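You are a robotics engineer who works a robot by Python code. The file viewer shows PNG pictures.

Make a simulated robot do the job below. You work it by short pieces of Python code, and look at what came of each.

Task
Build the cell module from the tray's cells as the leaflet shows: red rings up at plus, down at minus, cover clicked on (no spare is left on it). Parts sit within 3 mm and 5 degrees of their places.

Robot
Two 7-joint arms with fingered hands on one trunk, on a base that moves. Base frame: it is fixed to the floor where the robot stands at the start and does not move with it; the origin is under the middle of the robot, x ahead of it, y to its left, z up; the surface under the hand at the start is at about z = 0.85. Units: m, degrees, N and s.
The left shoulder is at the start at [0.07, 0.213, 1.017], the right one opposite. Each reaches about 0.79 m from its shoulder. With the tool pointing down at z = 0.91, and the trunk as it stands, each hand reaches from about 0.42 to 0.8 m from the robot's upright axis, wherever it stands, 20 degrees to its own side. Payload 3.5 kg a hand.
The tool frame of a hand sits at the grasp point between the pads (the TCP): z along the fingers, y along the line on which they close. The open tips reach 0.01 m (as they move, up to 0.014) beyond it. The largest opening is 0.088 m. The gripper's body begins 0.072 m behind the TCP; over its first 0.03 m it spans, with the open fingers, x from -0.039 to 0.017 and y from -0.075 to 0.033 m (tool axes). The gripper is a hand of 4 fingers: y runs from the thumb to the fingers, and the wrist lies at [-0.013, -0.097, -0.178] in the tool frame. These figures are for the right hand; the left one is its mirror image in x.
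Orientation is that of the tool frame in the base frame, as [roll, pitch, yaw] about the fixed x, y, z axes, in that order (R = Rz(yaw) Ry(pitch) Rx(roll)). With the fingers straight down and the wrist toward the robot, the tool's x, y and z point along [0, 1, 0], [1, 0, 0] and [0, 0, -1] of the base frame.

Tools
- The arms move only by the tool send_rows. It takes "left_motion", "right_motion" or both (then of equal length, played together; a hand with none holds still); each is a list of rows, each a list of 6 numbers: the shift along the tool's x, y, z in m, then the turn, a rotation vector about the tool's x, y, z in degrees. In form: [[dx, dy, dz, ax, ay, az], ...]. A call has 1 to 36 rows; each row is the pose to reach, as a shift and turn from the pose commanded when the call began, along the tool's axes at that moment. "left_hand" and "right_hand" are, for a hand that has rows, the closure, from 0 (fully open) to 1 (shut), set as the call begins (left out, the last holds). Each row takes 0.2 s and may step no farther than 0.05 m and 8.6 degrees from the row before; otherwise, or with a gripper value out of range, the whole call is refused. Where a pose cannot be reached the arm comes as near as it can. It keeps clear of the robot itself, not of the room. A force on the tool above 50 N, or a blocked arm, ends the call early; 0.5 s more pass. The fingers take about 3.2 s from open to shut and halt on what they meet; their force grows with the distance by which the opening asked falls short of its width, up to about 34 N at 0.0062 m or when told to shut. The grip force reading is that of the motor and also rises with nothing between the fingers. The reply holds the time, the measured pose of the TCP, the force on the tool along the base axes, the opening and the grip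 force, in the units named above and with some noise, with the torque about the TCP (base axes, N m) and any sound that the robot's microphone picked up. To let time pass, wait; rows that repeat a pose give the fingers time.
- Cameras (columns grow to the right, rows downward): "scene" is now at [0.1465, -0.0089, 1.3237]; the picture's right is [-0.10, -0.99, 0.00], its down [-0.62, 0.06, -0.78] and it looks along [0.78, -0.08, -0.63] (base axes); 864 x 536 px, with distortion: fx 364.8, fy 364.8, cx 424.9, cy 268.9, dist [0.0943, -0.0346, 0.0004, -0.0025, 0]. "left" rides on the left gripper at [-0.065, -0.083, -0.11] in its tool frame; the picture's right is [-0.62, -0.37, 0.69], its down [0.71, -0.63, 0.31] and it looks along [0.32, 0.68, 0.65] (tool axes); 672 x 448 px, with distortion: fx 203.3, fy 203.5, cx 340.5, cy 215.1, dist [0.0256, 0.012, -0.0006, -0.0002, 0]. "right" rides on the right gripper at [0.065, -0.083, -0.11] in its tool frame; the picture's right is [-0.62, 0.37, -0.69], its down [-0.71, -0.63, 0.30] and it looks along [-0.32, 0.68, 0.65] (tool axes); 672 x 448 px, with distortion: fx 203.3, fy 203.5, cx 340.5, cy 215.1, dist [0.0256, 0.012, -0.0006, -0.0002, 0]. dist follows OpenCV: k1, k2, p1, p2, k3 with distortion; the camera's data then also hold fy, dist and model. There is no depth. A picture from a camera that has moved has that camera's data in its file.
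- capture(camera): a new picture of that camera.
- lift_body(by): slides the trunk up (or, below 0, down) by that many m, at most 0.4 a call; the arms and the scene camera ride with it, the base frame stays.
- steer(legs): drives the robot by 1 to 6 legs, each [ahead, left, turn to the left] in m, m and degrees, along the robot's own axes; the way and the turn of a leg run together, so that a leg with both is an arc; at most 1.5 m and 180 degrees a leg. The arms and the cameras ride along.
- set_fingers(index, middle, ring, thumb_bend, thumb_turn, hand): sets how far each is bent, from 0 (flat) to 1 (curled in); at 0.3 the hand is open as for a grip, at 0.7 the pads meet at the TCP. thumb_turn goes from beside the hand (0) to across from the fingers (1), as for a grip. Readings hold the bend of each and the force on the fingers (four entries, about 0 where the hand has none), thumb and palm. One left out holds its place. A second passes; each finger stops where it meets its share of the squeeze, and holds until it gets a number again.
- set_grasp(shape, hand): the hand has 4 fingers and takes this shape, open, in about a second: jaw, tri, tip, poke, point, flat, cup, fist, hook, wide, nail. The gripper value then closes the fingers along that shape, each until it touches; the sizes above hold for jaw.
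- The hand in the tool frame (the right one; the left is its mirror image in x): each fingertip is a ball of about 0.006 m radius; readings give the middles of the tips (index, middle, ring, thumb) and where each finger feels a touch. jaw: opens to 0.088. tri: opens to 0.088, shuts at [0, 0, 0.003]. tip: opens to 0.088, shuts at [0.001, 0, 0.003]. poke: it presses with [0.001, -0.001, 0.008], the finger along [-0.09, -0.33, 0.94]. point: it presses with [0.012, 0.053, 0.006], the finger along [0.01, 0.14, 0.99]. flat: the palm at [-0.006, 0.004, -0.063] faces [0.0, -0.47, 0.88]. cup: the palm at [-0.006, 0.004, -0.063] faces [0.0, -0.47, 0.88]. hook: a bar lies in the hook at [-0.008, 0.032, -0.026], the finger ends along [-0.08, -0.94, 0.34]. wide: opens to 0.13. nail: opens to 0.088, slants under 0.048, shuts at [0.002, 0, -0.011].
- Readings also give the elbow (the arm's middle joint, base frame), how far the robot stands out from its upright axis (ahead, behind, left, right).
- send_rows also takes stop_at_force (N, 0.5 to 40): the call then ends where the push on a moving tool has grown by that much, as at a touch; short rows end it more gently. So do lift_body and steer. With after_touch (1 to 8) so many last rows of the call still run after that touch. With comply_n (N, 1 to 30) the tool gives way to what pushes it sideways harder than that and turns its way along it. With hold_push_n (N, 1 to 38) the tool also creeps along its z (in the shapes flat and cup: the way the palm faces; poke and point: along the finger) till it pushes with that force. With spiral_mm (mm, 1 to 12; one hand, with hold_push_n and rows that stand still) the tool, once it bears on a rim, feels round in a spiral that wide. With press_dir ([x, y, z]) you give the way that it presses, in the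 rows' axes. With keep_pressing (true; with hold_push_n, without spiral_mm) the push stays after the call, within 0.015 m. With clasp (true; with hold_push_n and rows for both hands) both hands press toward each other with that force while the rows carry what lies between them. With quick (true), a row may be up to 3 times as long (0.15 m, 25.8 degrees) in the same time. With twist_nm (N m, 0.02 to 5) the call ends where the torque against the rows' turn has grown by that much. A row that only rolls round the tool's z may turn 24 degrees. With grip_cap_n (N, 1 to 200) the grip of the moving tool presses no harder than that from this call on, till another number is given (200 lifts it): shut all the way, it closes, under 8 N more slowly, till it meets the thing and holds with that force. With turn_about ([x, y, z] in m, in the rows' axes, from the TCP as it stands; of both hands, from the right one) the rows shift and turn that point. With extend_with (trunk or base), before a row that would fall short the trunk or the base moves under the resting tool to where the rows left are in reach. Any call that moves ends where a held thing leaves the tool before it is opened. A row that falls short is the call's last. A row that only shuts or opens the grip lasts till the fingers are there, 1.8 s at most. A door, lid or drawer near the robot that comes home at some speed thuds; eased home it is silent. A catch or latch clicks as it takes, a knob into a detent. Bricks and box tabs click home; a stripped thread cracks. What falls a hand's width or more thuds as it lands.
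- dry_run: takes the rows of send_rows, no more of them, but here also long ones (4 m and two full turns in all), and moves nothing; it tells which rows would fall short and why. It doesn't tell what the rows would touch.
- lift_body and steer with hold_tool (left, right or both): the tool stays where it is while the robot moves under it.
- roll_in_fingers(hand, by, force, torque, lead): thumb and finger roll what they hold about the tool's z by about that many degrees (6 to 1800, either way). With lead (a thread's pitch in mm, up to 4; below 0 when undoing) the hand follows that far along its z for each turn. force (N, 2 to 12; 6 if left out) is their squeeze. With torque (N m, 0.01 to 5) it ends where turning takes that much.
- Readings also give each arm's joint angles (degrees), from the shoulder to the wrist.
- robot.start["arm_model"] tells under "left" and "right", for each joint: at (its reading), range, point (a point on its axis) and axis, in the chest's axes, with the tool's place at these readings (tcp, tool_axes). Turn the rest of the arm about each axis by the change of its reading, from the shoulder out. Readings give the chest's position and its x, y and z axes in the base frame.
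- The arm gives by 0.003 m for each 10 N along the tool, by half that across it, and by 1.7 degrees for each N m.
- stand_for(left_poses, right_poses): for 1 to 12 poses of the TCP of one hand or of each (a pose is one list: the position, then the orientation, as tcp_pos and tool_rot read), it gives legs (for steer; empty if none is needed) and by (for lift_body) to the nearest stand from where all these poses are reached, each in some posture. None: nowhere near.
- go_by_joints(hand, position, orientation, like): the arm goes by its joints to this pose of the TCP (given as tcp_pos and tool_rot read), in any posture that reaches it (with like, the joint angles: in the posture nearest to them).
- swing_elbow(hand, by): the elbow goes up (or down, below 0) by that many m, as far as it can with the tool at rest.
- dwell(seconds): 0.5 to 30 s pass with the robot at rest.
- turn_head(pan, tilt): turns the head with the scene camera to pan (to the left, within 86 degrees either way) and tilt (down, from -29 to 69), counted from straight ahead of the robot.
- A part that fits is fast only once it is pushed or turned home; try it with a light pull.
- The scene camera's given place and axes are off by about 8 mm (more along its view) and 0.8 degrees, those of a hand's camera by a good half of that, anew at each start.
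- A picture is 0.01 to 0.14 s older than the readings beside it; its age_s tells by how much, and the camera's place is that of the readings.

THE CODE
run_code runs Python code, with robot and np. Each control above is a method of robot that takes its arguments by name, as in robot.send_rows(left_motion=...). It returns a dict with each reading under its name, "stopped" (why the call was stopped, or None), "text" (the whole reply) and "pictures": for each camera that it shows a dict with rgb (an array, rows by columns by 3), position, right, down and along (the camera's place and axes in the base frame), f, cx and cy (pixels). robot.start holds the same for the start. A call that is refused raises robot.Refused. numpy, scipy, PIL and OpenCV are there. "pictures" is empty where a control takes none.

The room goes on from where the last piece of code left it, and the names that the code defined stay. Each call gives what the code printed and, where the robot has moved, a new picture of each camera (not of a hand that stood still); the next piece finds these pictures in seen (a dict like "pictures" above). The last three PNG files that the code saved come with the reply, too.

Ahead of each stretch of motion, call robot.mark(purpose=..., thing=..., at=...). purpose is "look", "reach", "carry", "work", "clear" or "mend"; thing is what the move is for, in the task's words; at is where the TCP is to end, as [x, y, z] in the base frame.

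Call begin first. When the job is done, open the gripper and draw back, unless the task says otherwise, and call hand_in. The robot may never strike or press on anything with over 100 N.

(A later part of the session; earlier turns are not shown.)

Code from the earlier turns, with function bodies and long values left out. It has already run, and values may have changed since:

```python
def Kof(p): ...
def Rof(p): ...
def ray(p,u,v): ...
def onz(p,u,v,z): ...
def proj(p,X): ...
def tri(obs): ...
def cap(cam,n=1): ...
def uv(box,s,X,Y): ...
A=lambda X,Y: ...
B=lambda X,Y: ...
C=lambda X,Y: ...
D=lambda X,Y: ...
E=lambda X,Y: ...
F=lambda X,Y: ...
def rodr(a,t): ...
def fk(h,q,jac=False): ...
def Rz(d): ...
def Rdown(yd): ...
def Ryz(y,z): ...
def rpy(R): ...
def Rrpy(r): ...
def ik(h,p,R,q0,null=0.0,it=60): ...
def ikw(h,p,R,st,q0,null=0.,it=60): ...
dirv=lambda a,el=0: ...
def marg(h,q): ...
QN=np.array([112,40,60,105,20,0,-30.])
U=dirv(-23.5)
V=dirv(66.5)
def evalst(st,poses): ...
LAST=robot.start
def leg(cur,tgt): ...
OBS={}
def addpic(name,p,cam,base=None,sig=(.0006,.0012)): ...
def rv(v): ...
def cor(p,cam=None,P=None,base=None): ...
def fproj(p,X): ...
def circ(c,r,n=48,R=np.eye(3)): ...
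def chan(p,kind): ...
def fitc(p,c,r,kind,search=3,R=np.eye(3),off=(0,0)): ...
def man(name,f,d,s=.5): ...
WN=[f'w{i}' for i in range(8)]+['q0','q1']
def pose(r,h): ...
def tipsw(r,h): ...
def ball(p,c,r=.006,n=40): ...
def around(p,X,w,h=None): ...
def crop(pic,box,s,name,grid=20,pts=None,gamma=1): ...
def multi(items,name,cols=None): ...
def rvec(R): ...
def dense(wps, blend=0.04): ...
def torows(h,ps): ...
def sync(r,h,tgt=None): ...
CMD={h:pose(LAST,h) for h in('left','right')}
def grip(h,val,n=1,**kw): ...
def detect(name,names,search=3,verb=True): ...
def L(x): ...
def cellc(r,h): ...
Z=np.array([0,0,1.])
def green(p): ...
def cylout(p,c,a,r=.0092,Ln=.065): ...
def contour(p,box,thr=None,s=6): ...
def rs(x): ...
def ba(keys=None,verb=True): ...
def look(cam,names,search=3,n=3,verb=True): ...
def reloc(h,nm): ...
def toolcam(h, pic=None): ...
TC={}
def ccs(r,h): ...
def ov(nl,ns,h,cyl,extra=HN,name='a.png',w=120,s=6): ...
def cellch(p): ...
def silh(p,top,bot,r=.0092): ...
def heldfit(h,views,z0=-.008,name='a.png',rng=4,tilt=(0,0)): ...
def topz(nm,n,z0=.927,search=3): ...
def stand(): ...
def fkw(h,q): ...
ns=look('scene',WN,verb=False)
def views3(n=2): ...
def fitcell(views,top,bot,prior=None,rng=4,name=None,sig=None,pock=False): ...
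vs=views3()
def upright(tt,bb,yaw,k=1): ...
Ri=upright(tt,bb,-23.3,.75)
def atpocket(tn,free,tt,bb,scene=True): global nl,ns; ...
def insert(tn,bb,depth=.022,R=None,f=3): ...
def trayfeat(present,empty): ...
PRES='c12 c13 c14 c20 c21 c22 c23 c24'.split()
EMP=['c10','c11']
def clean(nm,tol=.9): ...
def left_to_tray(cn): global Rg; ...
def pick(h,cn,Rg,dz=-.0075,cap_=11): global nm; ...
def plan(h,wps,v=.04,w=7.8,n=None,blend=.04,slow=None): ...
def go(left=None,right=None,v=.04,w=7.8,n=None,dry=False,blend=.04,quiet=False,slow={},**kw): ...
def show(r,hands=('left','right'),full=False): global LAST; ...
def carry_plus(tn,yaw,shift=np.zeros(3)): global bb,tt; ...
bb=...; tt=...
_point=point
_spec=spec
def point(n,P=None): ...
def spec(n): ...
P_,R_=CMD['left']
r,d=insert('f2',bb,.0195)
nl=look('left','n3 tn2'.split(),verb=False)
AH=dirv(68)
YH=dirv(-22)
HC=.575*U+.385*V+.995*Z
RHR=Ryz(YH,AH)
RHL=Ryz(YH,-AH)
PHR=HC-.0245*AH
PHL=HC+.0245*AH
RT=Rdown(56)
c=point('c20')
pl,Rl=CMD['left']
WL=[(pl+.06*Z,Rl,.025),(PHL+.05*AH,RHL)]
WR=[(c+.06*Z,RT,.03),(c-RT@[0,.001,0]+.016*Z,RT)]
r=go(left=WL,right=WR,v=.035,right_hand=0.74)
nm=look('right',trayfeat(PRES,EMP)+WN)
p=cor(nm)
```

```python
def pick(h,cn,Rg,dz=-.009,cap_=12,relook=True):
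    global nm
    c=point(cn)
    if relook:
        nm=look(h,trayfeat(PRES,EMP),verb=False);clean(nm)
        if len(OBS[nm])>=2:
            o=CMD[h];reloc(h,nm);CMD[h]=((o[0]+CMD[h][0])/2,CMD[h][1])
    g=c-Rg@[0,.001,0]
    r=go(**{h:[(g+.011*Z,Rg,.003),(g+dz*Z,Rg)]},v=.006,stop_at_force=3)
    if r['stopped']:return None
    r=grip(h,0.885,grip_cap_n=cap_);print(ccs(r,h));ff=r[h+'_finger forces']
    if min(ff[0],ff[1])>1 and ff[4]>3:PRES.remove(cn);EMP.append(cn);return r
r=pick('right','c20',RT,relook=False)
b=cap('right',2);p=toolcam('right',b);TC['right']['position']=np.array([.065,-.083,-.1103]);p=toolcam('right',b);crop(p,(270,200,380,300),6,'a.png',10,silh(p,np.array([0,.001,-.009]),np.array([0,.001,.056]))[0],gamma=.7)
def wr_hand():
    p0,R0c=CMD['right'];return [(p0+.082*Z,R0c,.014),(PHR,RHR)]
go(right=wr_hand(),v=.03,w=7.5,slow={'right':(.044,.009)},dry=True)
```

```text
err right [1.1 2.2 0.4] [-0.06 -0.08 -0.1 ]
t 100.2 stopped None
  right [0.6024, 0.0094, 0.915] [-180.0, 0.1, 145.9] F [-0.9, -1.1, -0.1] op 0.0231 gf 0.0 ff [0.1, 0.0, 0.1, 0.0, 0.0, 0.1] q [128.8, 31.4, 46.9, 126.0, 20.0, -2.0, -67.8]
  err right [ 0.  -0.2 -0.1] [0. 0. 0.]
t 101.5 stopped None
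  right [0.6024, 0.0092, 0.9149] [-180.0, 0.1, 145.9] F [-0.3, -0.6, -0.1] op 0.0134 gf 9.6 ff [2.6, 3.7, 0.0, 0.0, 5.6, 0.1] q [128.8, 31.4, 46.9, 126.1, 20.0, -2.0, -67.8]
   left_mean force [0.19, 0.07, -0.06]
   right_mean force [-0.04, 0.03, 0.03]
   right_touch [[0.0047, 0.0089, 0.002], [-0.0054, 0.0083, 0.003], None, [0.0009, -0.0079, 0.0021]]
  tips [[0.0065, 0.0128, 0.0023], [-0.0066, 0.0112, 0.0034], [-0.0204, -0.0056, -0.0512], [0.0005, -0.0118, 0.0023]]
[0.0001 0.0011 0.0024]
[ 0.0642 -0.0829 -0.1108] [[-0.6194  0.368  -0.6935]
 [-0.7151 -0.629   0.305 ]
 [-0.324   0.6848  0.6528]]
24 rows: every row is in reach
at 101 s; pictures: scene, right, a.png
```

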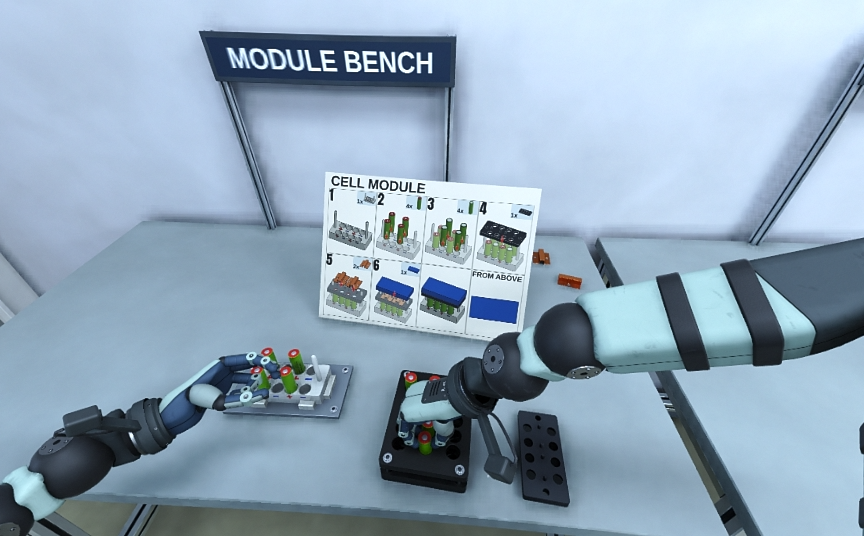

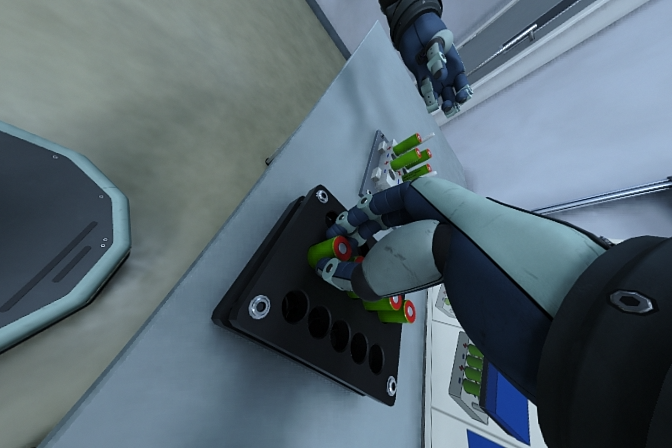

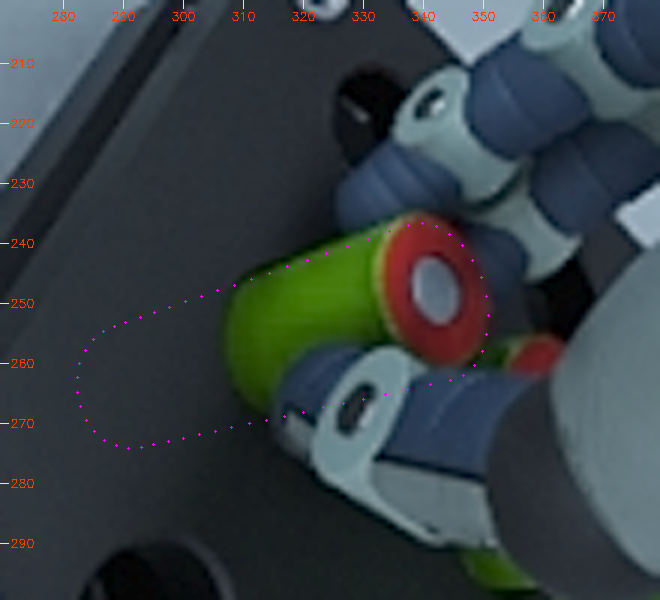

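```python
robot.mark(purpose='carry',thing='cell, to the left hand to turn it over',at=L(PHR))
r=go(right=wr_hand(),v=.03,w=7.5,slow={'right':(.044,.009)})
def fit_hand(r,init=None):
    global vs
    vs=views3();PR,RR_=pose(r,'right');PL,RL_=pose(r,'left')
    t,b=init or (PR+RR_@[0,.001,-.009],PR+RR_@[0,.001,.056])
    t,b=fitcell(vs,t,b,rng=5 if init is None else 3,sig=[.0012,.0002,.0012],name='a.png')
    print('  in right',(RR_.T@(t-PR)*1000).round(1),(RR_.T@(b-PR)*1000).round(1),'in left: minus',(RL_.T@(b-PL)*1000).round(1),'red',(RL_.T@(t-PL)*1000).round(1));return t,b
t,b=fit_hand(r)
```

```text
err right [ 0.9 -1.5 -0.6] [0.01 0.5  0.2 ]
t 106.8 stopped None
  right [0.6726, 0.0996, 0.9944] [-111.0, -89.5, -0.8] F [-0.4, 0.5, 0.0] op 0.0116 gf 10.9 ff [5.1, 6.4, 0.0, 0.0, 9.9, 0.0] q [77.0, 35.2, 62.4, 126.9, -47.6, 36.8, -37.1]
   right_touch [[0.0056, 0.0088, 0.003], [-0.0049, 0.0075, 0.0045], None, [0.0002, -0.0086, 0.0023]]
  cellfit edges [48, 44, 50] bias -0.65 sd [0.4 0.9 0.4 0.6 0.9 0.5] off [-0.5 -0.3 -1.3  0.  -0.   0.  -0.3  0.7 -0.4]
  in right [ 2.2  2.1 -7.5] [ 1.6 -0.5 57.2] in left: minus [-0.3  1.4 42.2] red [ -1.2   3.9 106.9]
at 107 s; pictures: scene, right, a.png
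```

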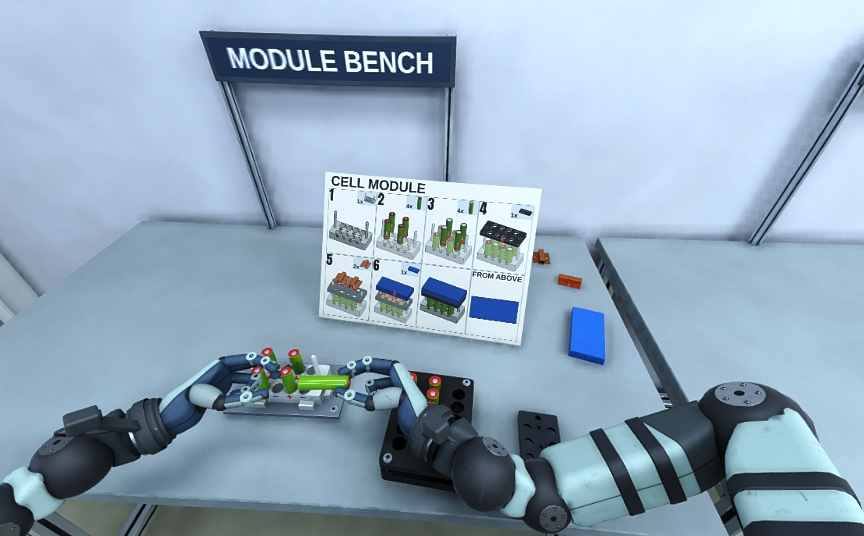

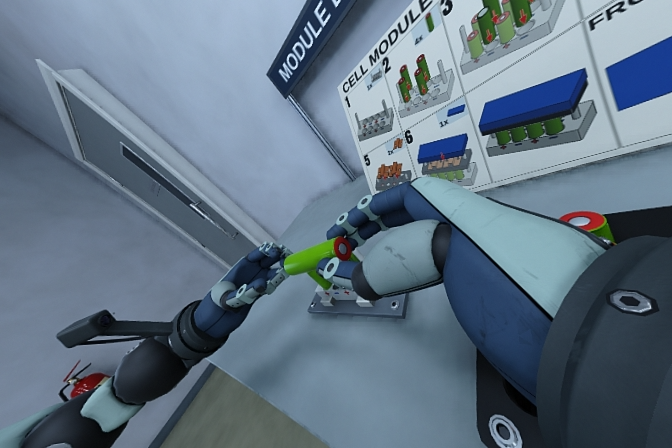

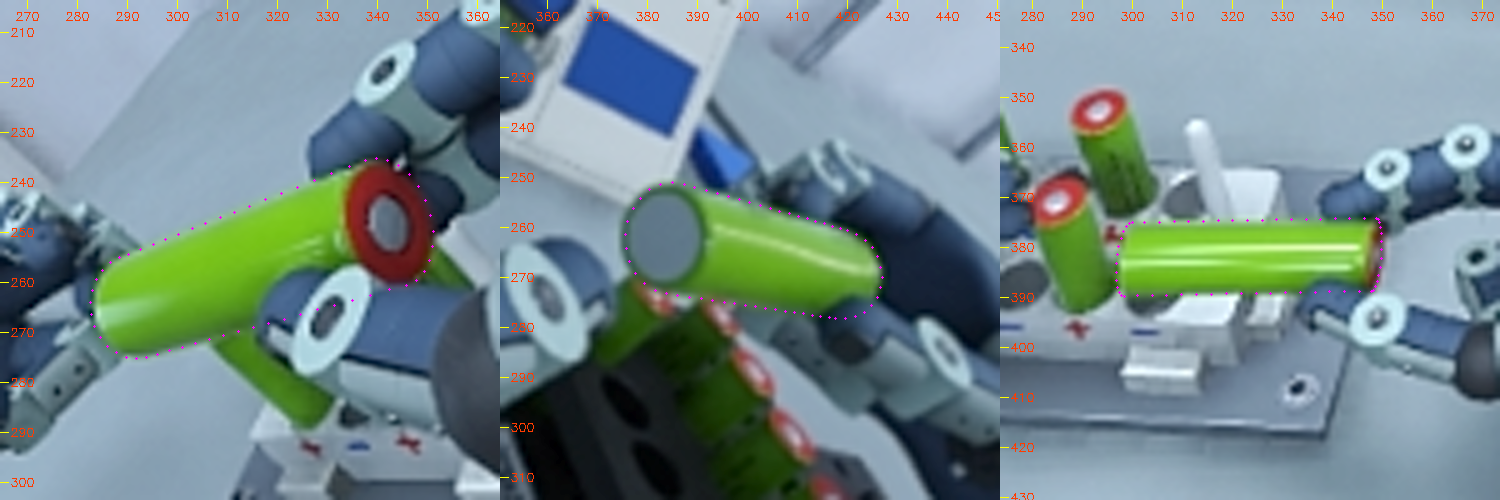

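```python
def take(t,b,depth=.0075):
    a=(t-b)/np.linalg.norm(t-b);sync(LAST,'left');z=.6*a+.4*RHL[:,2];R=Ryz(YH,z);g=b+(depth+.003)*a-R@[0,.0012,.003]
    robot.mark(purpose='reach',thing='cell in the right hand',at=L(g))
    r=go(left=[(g-.025*a,R,.012),(g,R)],v=.012)
    if r['stopped']:return None
    t,b=fit_hand(r,(t,b));PL,RL_=pose(r,'left');m=RL_.T@(b-PL)
    if abs(m[0])>.0028 or abs(m[1]-.0015)>.003 or abs(m[2]+depth)>.003 or max(r['left_finger forces'])>.5:print('CHECK');return None
    r=grip('left',0.885,grip_cap_n=12);ff=r['left_finger forces']
    if not(min(ff[0],ff[1])>1 and ff[4]>3):print('CHECK grip');return None
    r=grip('right',0.74);print(r['left_finger forces'],r['left_opening'])
    t,b=fit_hand(r,(t,b));PL,RL_=pose(r,'left');return RL_.T@(b-PL),RL_.T@(t-PL)
res=take(t,b);print(res)
```

```text
err left [ 0.5 -0.2 -0.5] [-0.14 -0.08 -0.22]
t 108.5 stopped None
  left [0.6903, 0.146, 0.9954] [13.7, 89.5, -97.0] F [-0.7, 0.7, -0.5] op 0.0226 gf 0.0 ff [0.1, 0.0, 0.1, 0.0, 0.0, 0.0] q [98.1, 70.8, 46.0, 119.0, -30.1, -16.6, -14.7]
   right_touch [[0.0053, 0.0085, 0.0017], [-0.0052, 0.0069, 0.0038], None, [0.001, -0.0079, 0.0031]]
  cellfit edges [44, 34, 57] bias -0.67 sd [0.4 0.8 0.4 0.6 0.9 0.5] off [-0.1 -0.3 -0.8  0.  -0.   0.   0.1  0.5  0.1]
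  in right [ 1.9  1.2 -7.3] [ 0.1 -0.2 57.5] in left: minus [ 0.7  0.6 -7.6] red [-0.5  0.9 57.2]
  err left [ 0.1 -0.1 -0.3] [-0.07 -0.04 -0.11]
t 109.8 stopped None
  left [0.6902, 0.146, 0.9954] [13.7, 89.5, -97.0] F [0.3, 0.0, 0.3] op 0.014 gf 11.7 ff [3.9, 5.3, 0.1, 0.0, 9.2, 0.0] q [98.1, 70.8, 46.0, 119.0, -30.1, -16.6, -14.7]
   left_mean force [-0.37, -0.21, -0.05]
   left_touch [[-0.0046, 0.0067, 0.0042], [0.006, 0.0092, 0.0033], None, [0.0009, -0.0075, 0.002]]
   right_mean force [0.28, 0.06, -0.66]
   right_touch [[0.0055, 0.0082, 0.002], [-0.005, 0.0068, 0.0047], None, [0.0008, -0.0095, 0.0027]]
  tips [[-0.0062, 0.0101, 0.0037], [0.0078, 0.0127, 0.0031], [0.021, -0.0043, -0.0513], [-0.0004, -0.0123, 0.0024]]
  err right [ 0.4 -0.9 -0.1] [0.03 0.05 0.2 ]
t 111.2 stopped None
  right [0.6725, 0.0994, 0.9946] [-104.8, -89.7, -6.9] F [-0.8, -0.5, 1.1] op 0.022 gf 0.0 ff [0.0, 0.0, 0.0, 0.0, 0.0, 0.0] q [77.1, 35.2, 62.4, 127.0, -47.6, 36.7, -37.2]
   left_mean force [-0.12, 0.08, 0.18]
   left_touch [[-0.0043, 0.0066, 0.0028], [0.0059, 0.009, 0.0027], None, [0.0013, -0.0078, 0.0024]]
   right_mean force [0.25, -0.11, -0.34]
  tips [[0.0066, 0.0173, 0.003], [-0.0075, 0.0177, 0.0039], [-0.0203, -0.0053, -0.0507], [0.0, -0.0177, 0.0037]]
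[3.4, 6.2, 0.0, 0.0, 9.0, 0.0] 0.0126
  cellfit edges [44, 39, 50] bias -0.65 sd [0.3 0.8 0.4 0.6 0.9 0.5] off [-0.3 -0.4 -0.9  0.  -0.   0.  -0.1  0.6 -0.2]
  in right [-1.3  1.1 -7.1] [-0.9  1.4 57.7] in left: minus [ 1.5  2.2 -7.7] red [ 2.2  0.8 57.1]
(array([ 0.0015,  0.0022, -0.0077]), array([0.0022, 0.0008, 0.0571]))
at 111 s; pictures: scene, right, left, a.png
```

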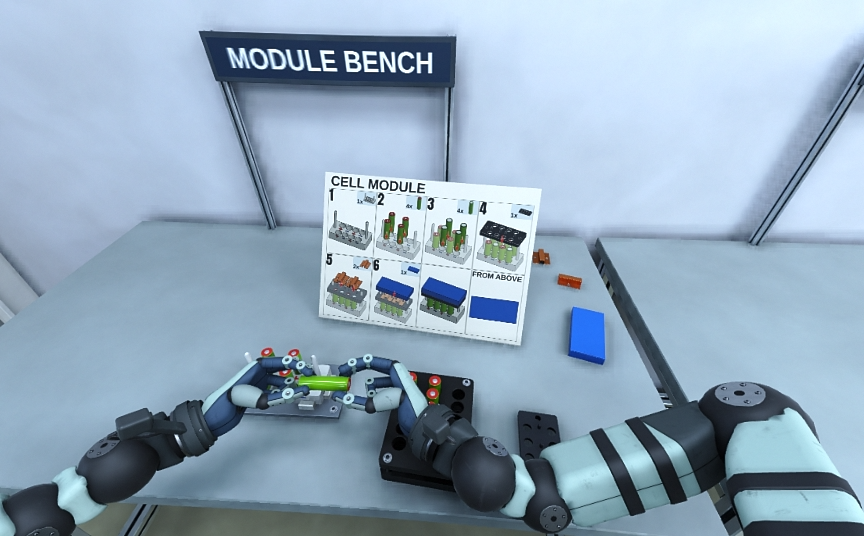

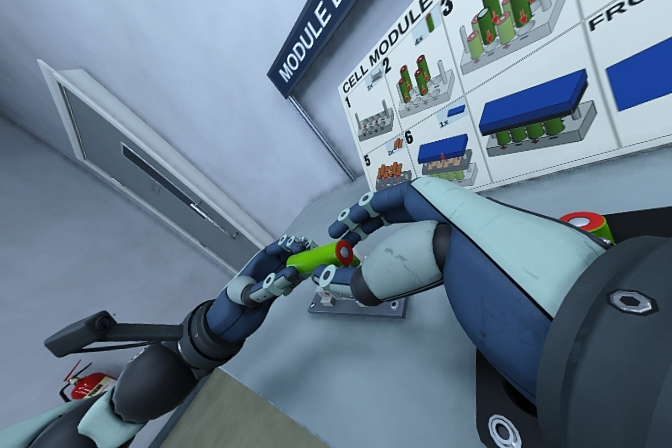

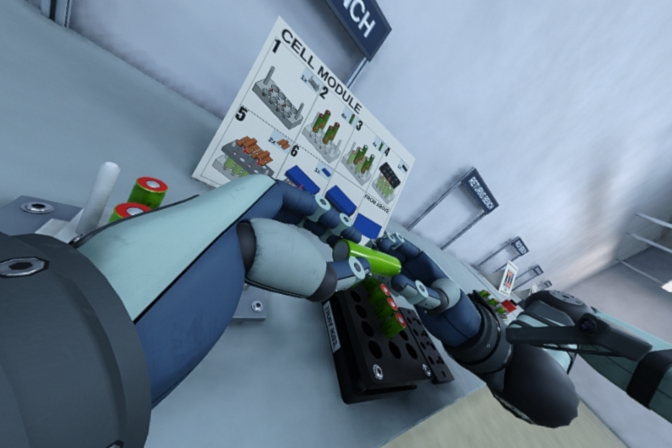

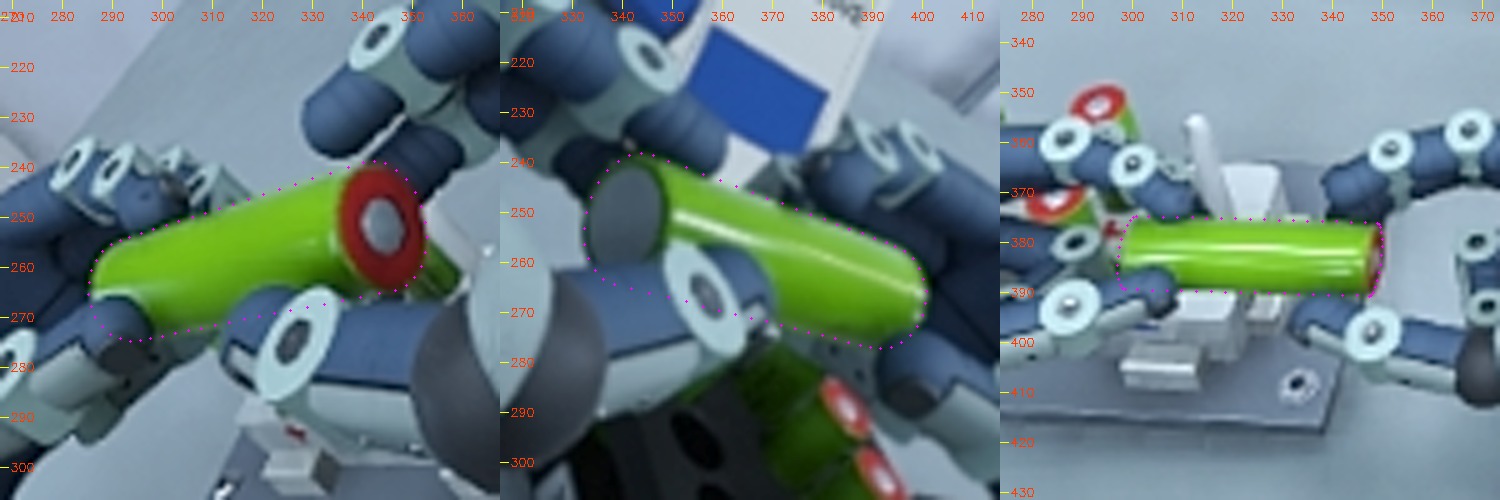

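```python
def carry_minus(tn,yaw,nxt,h=.054):
    global Ri
    tg=point(tn);Ri=upright(tt,bb,yaw,.6);g=tg-Ri@bb
    robot.mark(purpose='carry',thing='cell, red ring down, to a minus pocket',at=L(g-.0185*Z))
    pl,Rl=CMD['left'];pr,Rr=CMD['right']
    WL=[(pl-Rl@[0,0,.02],Rl,.006),(np.r_[g[:2],1.022],Ri,(.008,.015)),(g+h*Z,Ri)]
    if isinstance(nxt,str):
        c=point(nxt);WR=[(pr-Rr@[0,0,.022],Rr,.006),(c+.062*Z,RT,(.01,.02)),(c-RT@[0,.001,0]+.016*Z,RT)]
    else:WR=[(pr-Rr@[0,0,.022],Rr,.006)]+nxt
    k=dict(left=WL,right=WR,v=.03,w=7.5,slow={'left':(.012,.009),'right':(.014,.009)})
    assert go(dry=True,**k)
    return go(**k)
tt,bb=res
TOPS='tn0 tn2 tf0 tf2'.split()
r=carry_minus('n1',-23.3,'c21')
def atpocket(tn,free,tt,bb,scene=True):
    global nl,ns
    nl=look('left',free+TOPS,verb=False);clean(nl);reloc('left',nl);P_,R_=CMD['left'];vs=[cor(nl)]
    if scene:
        ns=look('scene',[n for n in free if n!='f3']+TOPS+WN,verb=False);clean(ns,.5);vs.append(cor(ns))
    def pr(t,b):return np.r_[(R_.T@(t-P_)-tt)/[.0008,.0008,.001],(R_.T@(b-P_)-bb)/.002]
    t,b=fitcell(vs,P_+R_@tt,P_+R_@bb,pr,3,'a.png',[.0002,.0005][:len(vs)],True)
    print('  foot-pocket',((b-point(tn))*1000).round(1),'top-foot',((t-b)*1000).round(1));t=R_.T@(t-P_);b=R_.T@(b-P_);print('  tool',(t*1000).round(1),(b*1000).round(1));return t,b
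if r['stopped'] is None: tt,bb=atpocket('n1','n1 n3 f1 f3'.split(),tt,bb)
```

```text
22 rows: every row is in reach
  err left [-1.1  1.5  0.2] [-0.09  0.12  0.  ]
  err right [-0.3 -1.   0.5] [-0.03 -0.22  0.1 ]
t 116.9 stopped None
  left [0.7816, 0.2049, 0.9928] [179.3, 0.5, 66.7] F [-0.5, -0.2, -0.1] op 0.0128 gf 12.1 ff [3.3, 6.1, 0.1, 0.1, 8.8, 0.0] q [138.7, 42.5, 47.6, 113.4, 49.2, 2.8, -31.4]
  right [0.6207, -0.0046, 0.9401] [179.9, 0.2, 146.1] F [0.4, 0.9, 0.0] op 0.021 gf 0.0 ff [0.0, 0.0, 0.1, 0.0, 0.0, 0.1] q [132.1, 32.3, 46.7, 122.3, 20.3, -8.6, -68.3]
   left_touch [[-0.0045, 0.0068, 0.0029], [0.0069, 0.0092, 0.0034], None, [0.0011, -0.0079, 0.0025]]
  kept ['n1', 'n3', 'f3', 'tn0', 'tn2', 'tf2']
  reloc [-0.8  1.7  0.4] vs reading [-0.2  0.9  0.3]
  kept ['n1', 'n3', 'tf2', 'w0', 'w1', 'w2', 'w3', 'w4', 'w5', 'w6', 'w7', 'q1']
  cellfit edges [29, 26] bias -0.49 sd [0.8 0.4 0.8 0.6 0.4 0.8] off [ 0.   0.   0.   0.  -0.3 -0.1]
  foot-pocket [-1.3  0.4 54.4] top-foot [ 0.5  1.2 64.8]
  tool [ 1.2  2.5 -7.7] [ 0.4  1.7 57.1]
at 117 s; pictures: scene, right, left, a.png
```

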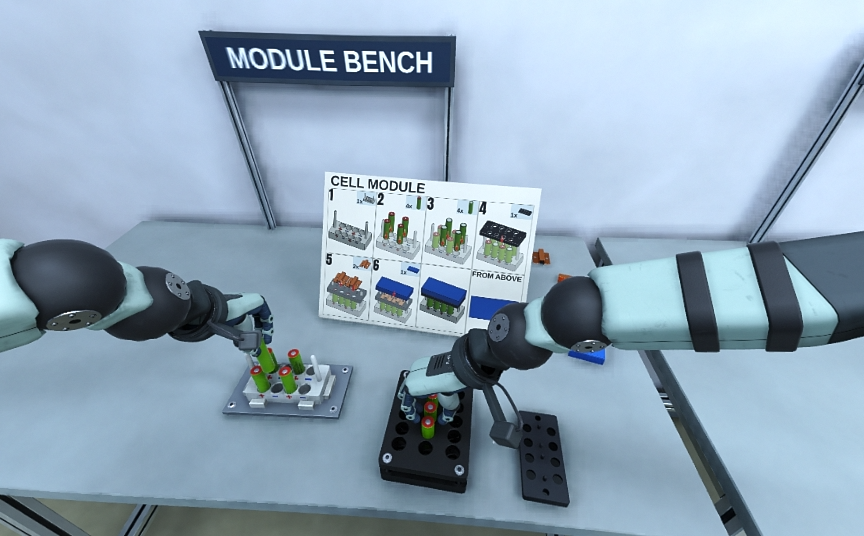

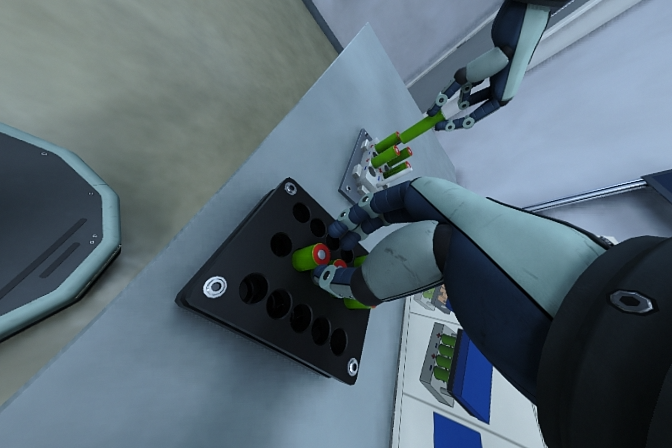

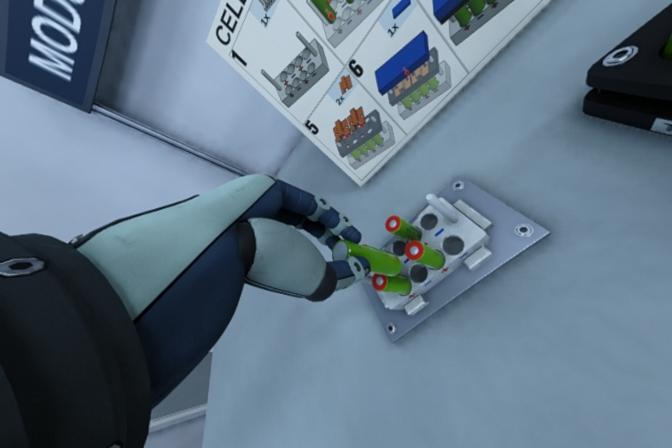

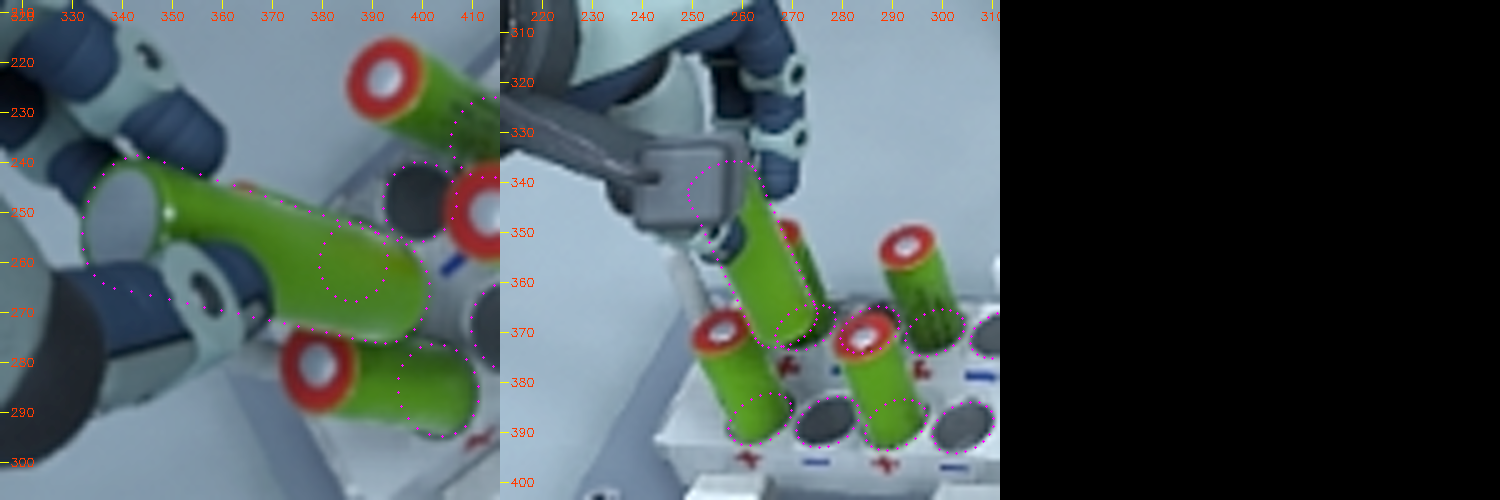

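```python
P_,R_=CMD['left'];g=point('n1')-R_@bb
r=go(left=[(g+.007*Z,R_)],v=.012)
tt,bb=atpocket('n1','n3 f3'.split(),tt,bb)
```

```text
err left [ 0.7 -1.1  0.5] [-0.04  0.   -0.03]
t 118.5 stopped None
  left [0.7833, 0.2043, 0.9461] [179.3, 0.5, 66.7] F [0.2, -0.9, -0.4] op 0.0129 gf 11.8 ff [3.1, 6.4, 0.0, 0.0, 9.1, 0.0] q [132.9, 42.5, 45.0, 114.5, 44.4, 9.6, -32.3]
   left_touch [[-0.0041, 0.0067, 0.0025], [0.0068, 0.0091, 0.0026], None, [0.0017, -0.0076, 0.0021]]
  kept ['n3', 'f3', 'tn2', 'tf2']
  reloc [-0.1 -1.5  1. ] vs reading [-0.4 -0.9  0.8]
  kept ['n3', 'tf2', 'w0', 'w1', 'w2', 'w3', 'w4', 'w5', 'w6', 'w7', 'q0', 'q1']
  cellfit edges [23, 15] bias -0.67 sd [0.8 0.4 0.8 0.6 0.4 0.8] off [-0.   0.1  0.  -0.1 -0.  -0.1]
  foot-pocket [-1.5 -0.2  8.1] top-foot [ 2.1  0.8 64.8]
  tool [ 2.4  1.8 -7.5] [ 1.4 -0.6 57.2]
at 118 s; pictures: scene, left, a.png
```

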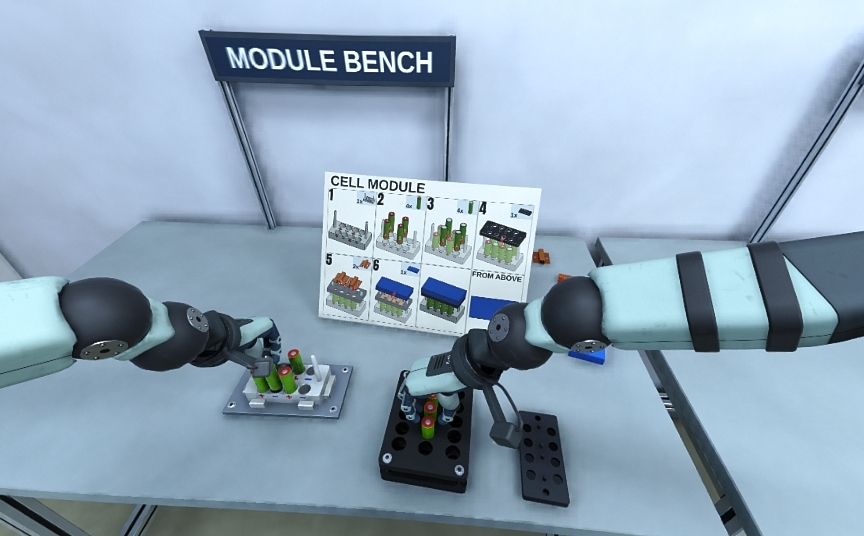

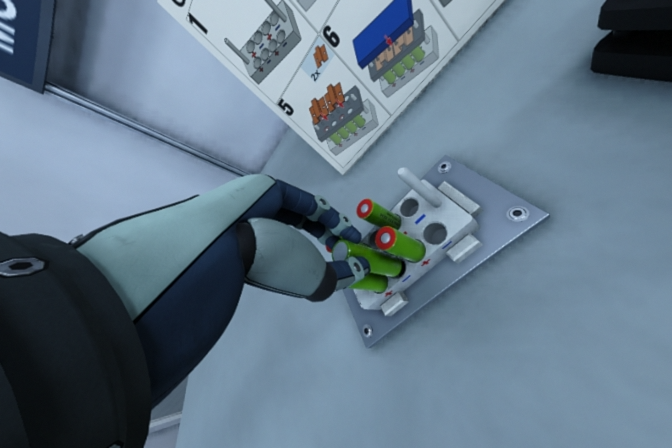

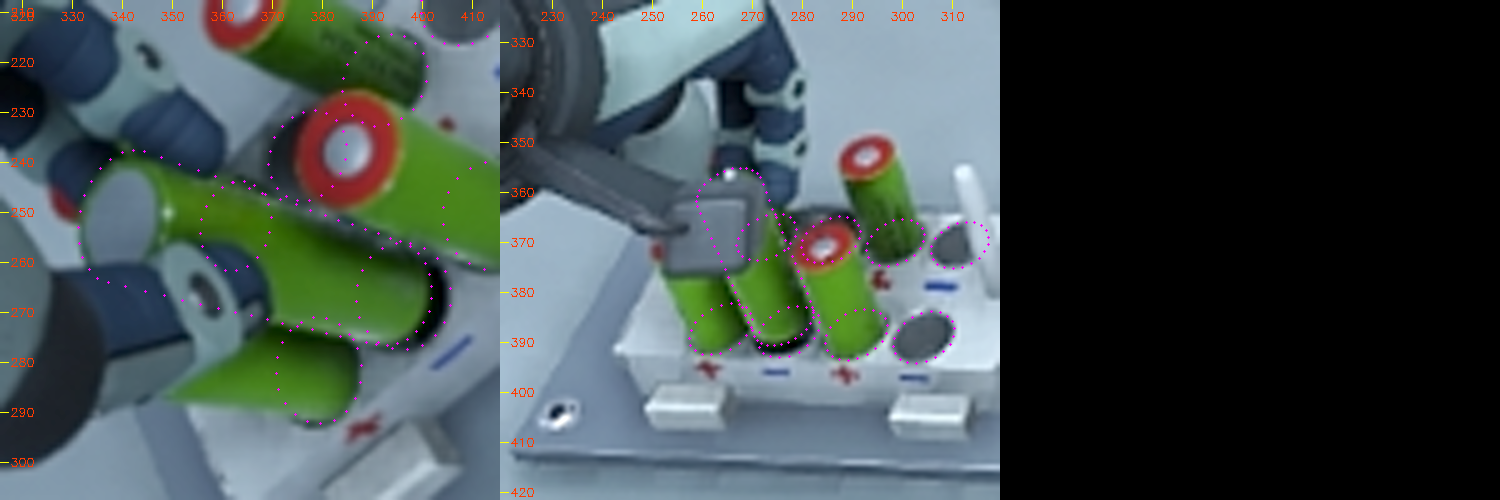

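```python
bb=np.array([.0012,.0005,.0571])
r,d=insert('n1',bb,.0185)
assert d>.012
robot.mark(purpose='clear',thing='cell in its minus pocket',at=L(PHL+.05*AH))
r=grip('left',0.755)
crop(cap('left',2),(300,180,440,320),5,'a.png',10)
robot.mark(purpose='reach',thing='cell in the tray',at=L(point('c21')-.009*Z))
r=pick('right','c21',RT)
```

```text
err left [ 0.7 -0.2  0.2] [-0.03 -0.09 -0.09]
t 120.2 stopped None
  left [0.7842, 0.204, 0.9204] [179.2, 0.5, 66.6] F [-0.5, 0.3, 1.8] op 0.0128 gf 11.5 ff [4.0, 8.0, 0.0, 0.0, 10.9, 0.1] q [129.5, 42.4, 43.6, 114.3, 41.4, 13.0, -33.4]
   left_touch [[-0.004, 0.0073, 0.0034], [0.0057, 0.0099, 0.003], None, [0.0012, -0.0081, 0.0016]]
  depth 0.0183
  err left [-0.6  0.9 -0.6] [0.06 0.14 0.15]
t 121.8 stopped None
  left [0.7832, 0.205, 0.9197] [179.4, 0.5, 66.8] F [-0.1, 0.4, -0.1] op 0.0222 gf 0.0 ff [0.1, 0.1, 0.1, 0.1, 0.0, 0.0] q [129.4, 42.4, 43.5, 114.4, 41.4, 13.0, -33.4]
   left_mean force [-0.33, -0.32, 0.43]
   right_mean force [0.27, -0.04, 0.19]
  tips [[-0.0071, 0.0158, 0.0027], [0.0072, 0.0164, 0.0026], [0.0214, -0.0049, -0.0511], [0.0003, -0.0166, 0.0028]]
  kept ['c21', 'e10', 'e11', 'e20', 'c30', 'c31', 'c32', 'c33', 'c34']
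  reloc [-0.1  0.7 -1.3] vs reading [ 0.1  1.2 -1.6]
  err right [-0.3 -0.6  0.6] [-0.06 -0.08  0.1 ]
t 123.4 stopped None
  right [0.6207, -0.0042, 0.9152] [-180.0, 0.1, 146.1] F [0.9, 0.2, -0.6] op 0.021 gf 0.1 ff [0.0, 0.0, 0.1, 0.0, 0.1, 0.0] q [128.6, 31.4, 45.2, 122.0, 18.6, -5.3, -70.3]
  err right [-0.2 -0.3  0.2] [-0.03 -0.04  0.05]
t 124.3 stopped None
  right [0.6207, -0.0042, 0.9151] [-180.0, 0.1, 146.1] F [-0.7, 0.7, 0.8] op 0.0155 gf 8.2 ff [3.2, 2.8, 0.0, 0.0, 5.6, 0.0] q [128.6, 31.4, 45.2, 122.0, 18.7, -5.3, -70.2]
   left_mean force [0.14, 0.27, -0.27]
   right_mean force [0.04, 0.0, 0.0]
   right_touch [[0.0051, 0.0083, 0.0032], [-0.0046, 0.0088, 0.0017], None, [-0.0001, -0.0079, 0.0022]]
  tips [[0.0068, 0.0109, 0.0034], [-0.0068, 0.0125, 0.0019], [-0.0206, -0.006, -0.05], [0.0002, -0.0123, 0.003]]
[-0.0001  0.001   0.0024]
at 124 s; pictures: scene, right, left, a.png
```

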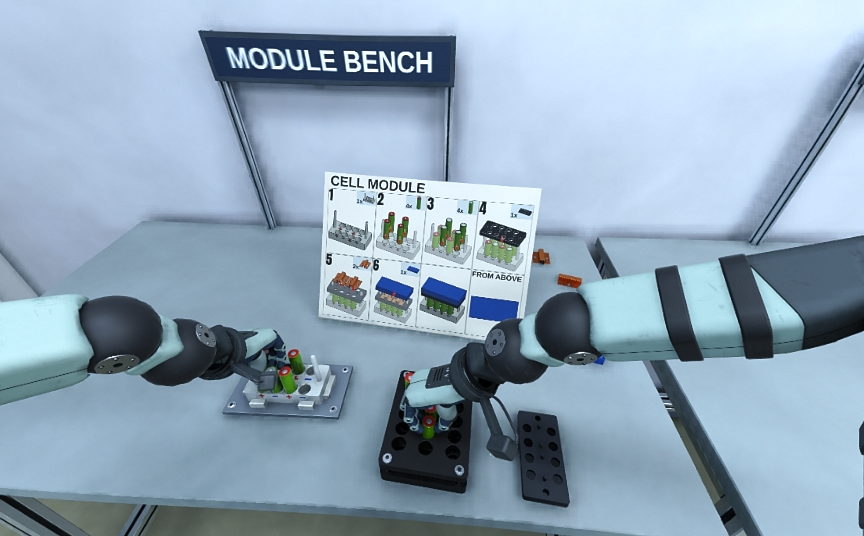

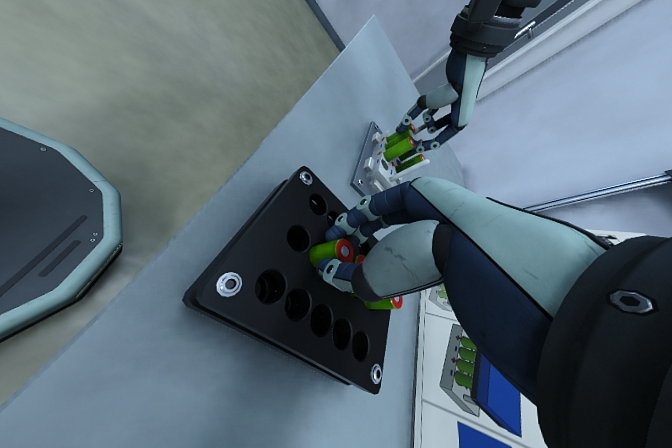

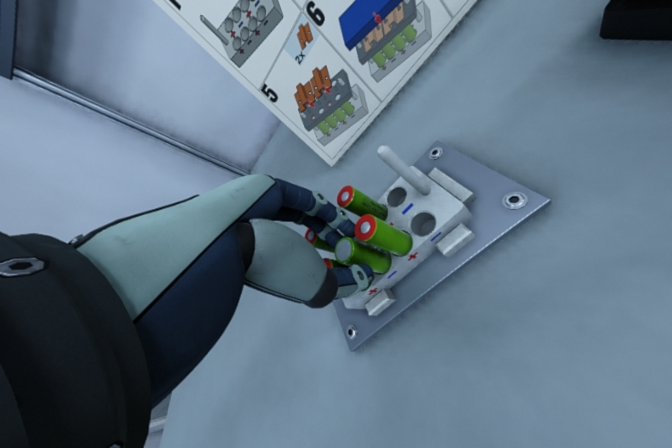

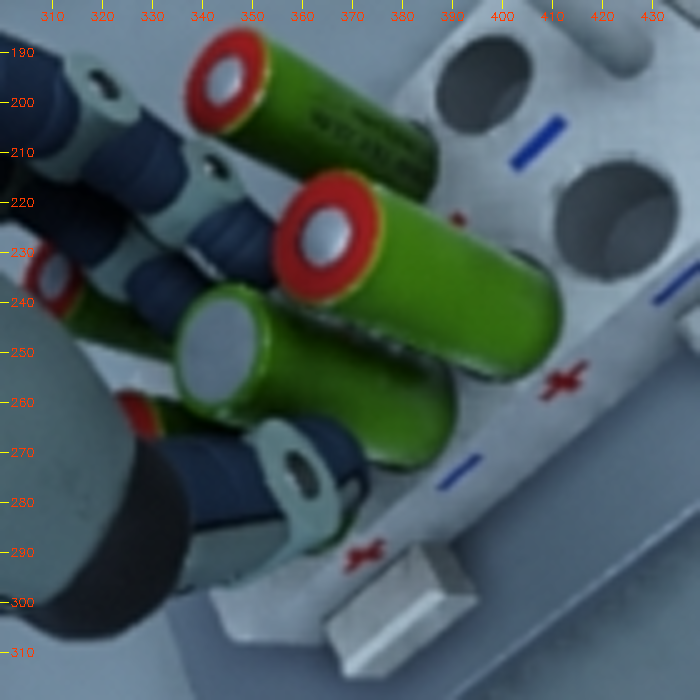

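```python
def to_hand():
    robot.mark(purpose='carry',thing='cell, to the left hand to turn it over',at=L(PHR))
    pl,Rl=CMD['left'];k=dict(left=[(pl+.06*Z,Rl,.025),(PHL+.045*AH,RHL)],right=wr_hand(),v=.03,w=7.5,slow={'right':(.044,.009)})
    assert go(dry=True,**k)
    return go(**k)
r=to_hand();assert r['stopped'] is None
t,b=fit_hand(r)
PL,RL_=pose(r,'left');m=RL_.T@(b-PL);assert np.linalg.norm(m[:2])<.008
res=take(t,b);print(res)
```

```text
24 rows: every row is in reach
  err left [ 0.1 -0.5 -1.6] [ 0.1  -0.01 -0.3 ]
  err right [-1.8  1.  -1. ] [-0.29  0.07  0.1 ]
t 129.7 stopped None
  left [0.707, 0.1877, 0.9934] [-161.5, 89.9, 86.2] F [0.9, 0.2, -0.3] op 0.0228 gf 0.0 ff [0.0, 0.0, 0.0, 0.0, 0.1, 0.0] q [99.5, 75.2, 46.5, 112.7, -27.6, -27.4, -11.8]
  right [0.6699, 0.1021, 0.994] [171.4, -89.7, 76.7] F [0.2, -0.3, 0.6] op 0.0144 gf 8.4 ff [3.0, 3.5, 0.0, 0.1, 6.4, 0.0] q [76.3, 35.0, 63.4, 126.9, -47.2, 37.2, -38.0]
   right_touch [[0.0051, 0.0084, 0.003], [-0.005, 0.0088, 0.0034], None, [-0.0006, -0.008, 0.002]]
  cellfit edges [47, 37, 52] bias -0.67 sd [0.4 0.8 0.4 0.6 0.9 0.5] off [ 0.1 -0.1 -0.7 -0.  -0.   0.   0.2  0.2  0. ]
  in right [ 1.5  4.2 -7.6] [-2.2  4.6 57.1] in left: minus [ 1.9  2.4 36.2] red [ -2.3   2.4 100.8]
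  err left [-0.2  0.6  0.3] [-0.3   0.23  0.46]
t 131.2 stopped None
  left [0.6913, 0.1475, 0.9923] [-2.2, 87.5, -113.9] F [-0.4, 0.2, 0.6] op 0.0228 gf 0.0 ff [0.1, 0.0, 0.0, 0.0, 0.0, 0.0] q [95.7, 69.6, 46.7, 116.8, -32.8, -18.9, -13.0]
   right_touch [[0.0045, 0.0077, 0.0025], [-0.0048, 0.0096, 0.0036], None, [-0.0003, -0.0085, 0.0015]]
  cellfit edges [50, 31, 58] bias -0.71 sd [0.4 0.8 0.4 0.6 0.9 0.5] off [ 0.2 -0.1 -0.3 -0.  -0.   0.   0.1  0.2  0.2]
  in right [ 0.8  4.6 -7.2] [-2.7  4.9 57.5] in left: minus [ 0.9  2.  -7.3] red [-0.1  1.5 57.5]
  err left [-0.2  0.4  0.4] [-0.24  0.16  0.33]
t 132.3 stopped None
  left [0.6912, 0.1476, 0.9926] [-2.2, 87.4, -113.8] F [-0.8, -0.4, 0.1] op 0.016 gf 8.5 ff [1.8, 3.2, 0.0, 0.1, 5.4, 0.0] q [95.7, 69.6, 46.7, 116.8, -32.7, -18.8, -13.0]
   left_mean force [-0.12, -0.24, 0.15]
   left_touch [[-0.0044, 0.0097, 0.0032], [0.0053, 0.0096, 0.0034], None, [-0.0004, -0.0083, 0.0025]]
   right_mean force [0.36, 0.17, -0.86]
   right_touch [[0.0047, 0.0082, 0.0032], [-0.005, 0.0089, 0.0034], None, [-0.0002, -0.0085, 0.0018]]
  tips [[-0.0065, 0.0113, 0.0025], [0.0073, 0.0118, 0.0035], [0.021, -0.007, -0.0505], [0.0005, -0.0127, 0.0024]]
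  err right [-0.1  0.   0.2] [0. 0. 0.]
t 133.8 stopped None
  right [0.6698, 0.1021, 0.9942] [171.4, -89.7, 76.7] F [0.1, -0.2, 0.3] op 0.0221 gf 0.0 ff [0.1, 0.0, 0.1, 0.0, 0.1, 0.0] q [76.4, 35.0, 63.4, 126.9, -47.2, 37.2, -38.0]
   left_mean force [0.04, 0.24, 0.1]
   left_touch [[-0.0043, 0.0081, 0.0026], [0.0053, 0.0085, 0.003], None, [0.0013, -0.0078, 0.0023]]
   right_mean force [-0.08, -0.03, -0.11]
  tips [[0.0087, 0.0171, 0.0039], [-0.0075, 0.0174, 0.003], [-0.0212, -0.0066, -0.0486], [-0.001, -0.0175, 0.0018]]
[2.0, 4.5, 0.1, 0.2, 6.6, 0.0] 0.0138
  cellfit edges [43, 36, 55] bias -0.74 sd [0.4 0.8 0.4 0.6 0.9 0.5] off [-0.  -0.6 -0.5 -0.   0.   0.   0.5  0.4 -0. ]
  in right [-3.4  4.1 -6.8] [-2.3  6.  57.9] in left: minus [ 0.4  3.1 -7.6] red [ 4.1  1.  57.1]
(array([ 0.0004,  0.0031, -0.0076]), array([0.0041, 0.001 , 0.0571]))
at 134 s; pictures: scene, right, left, a.png
```

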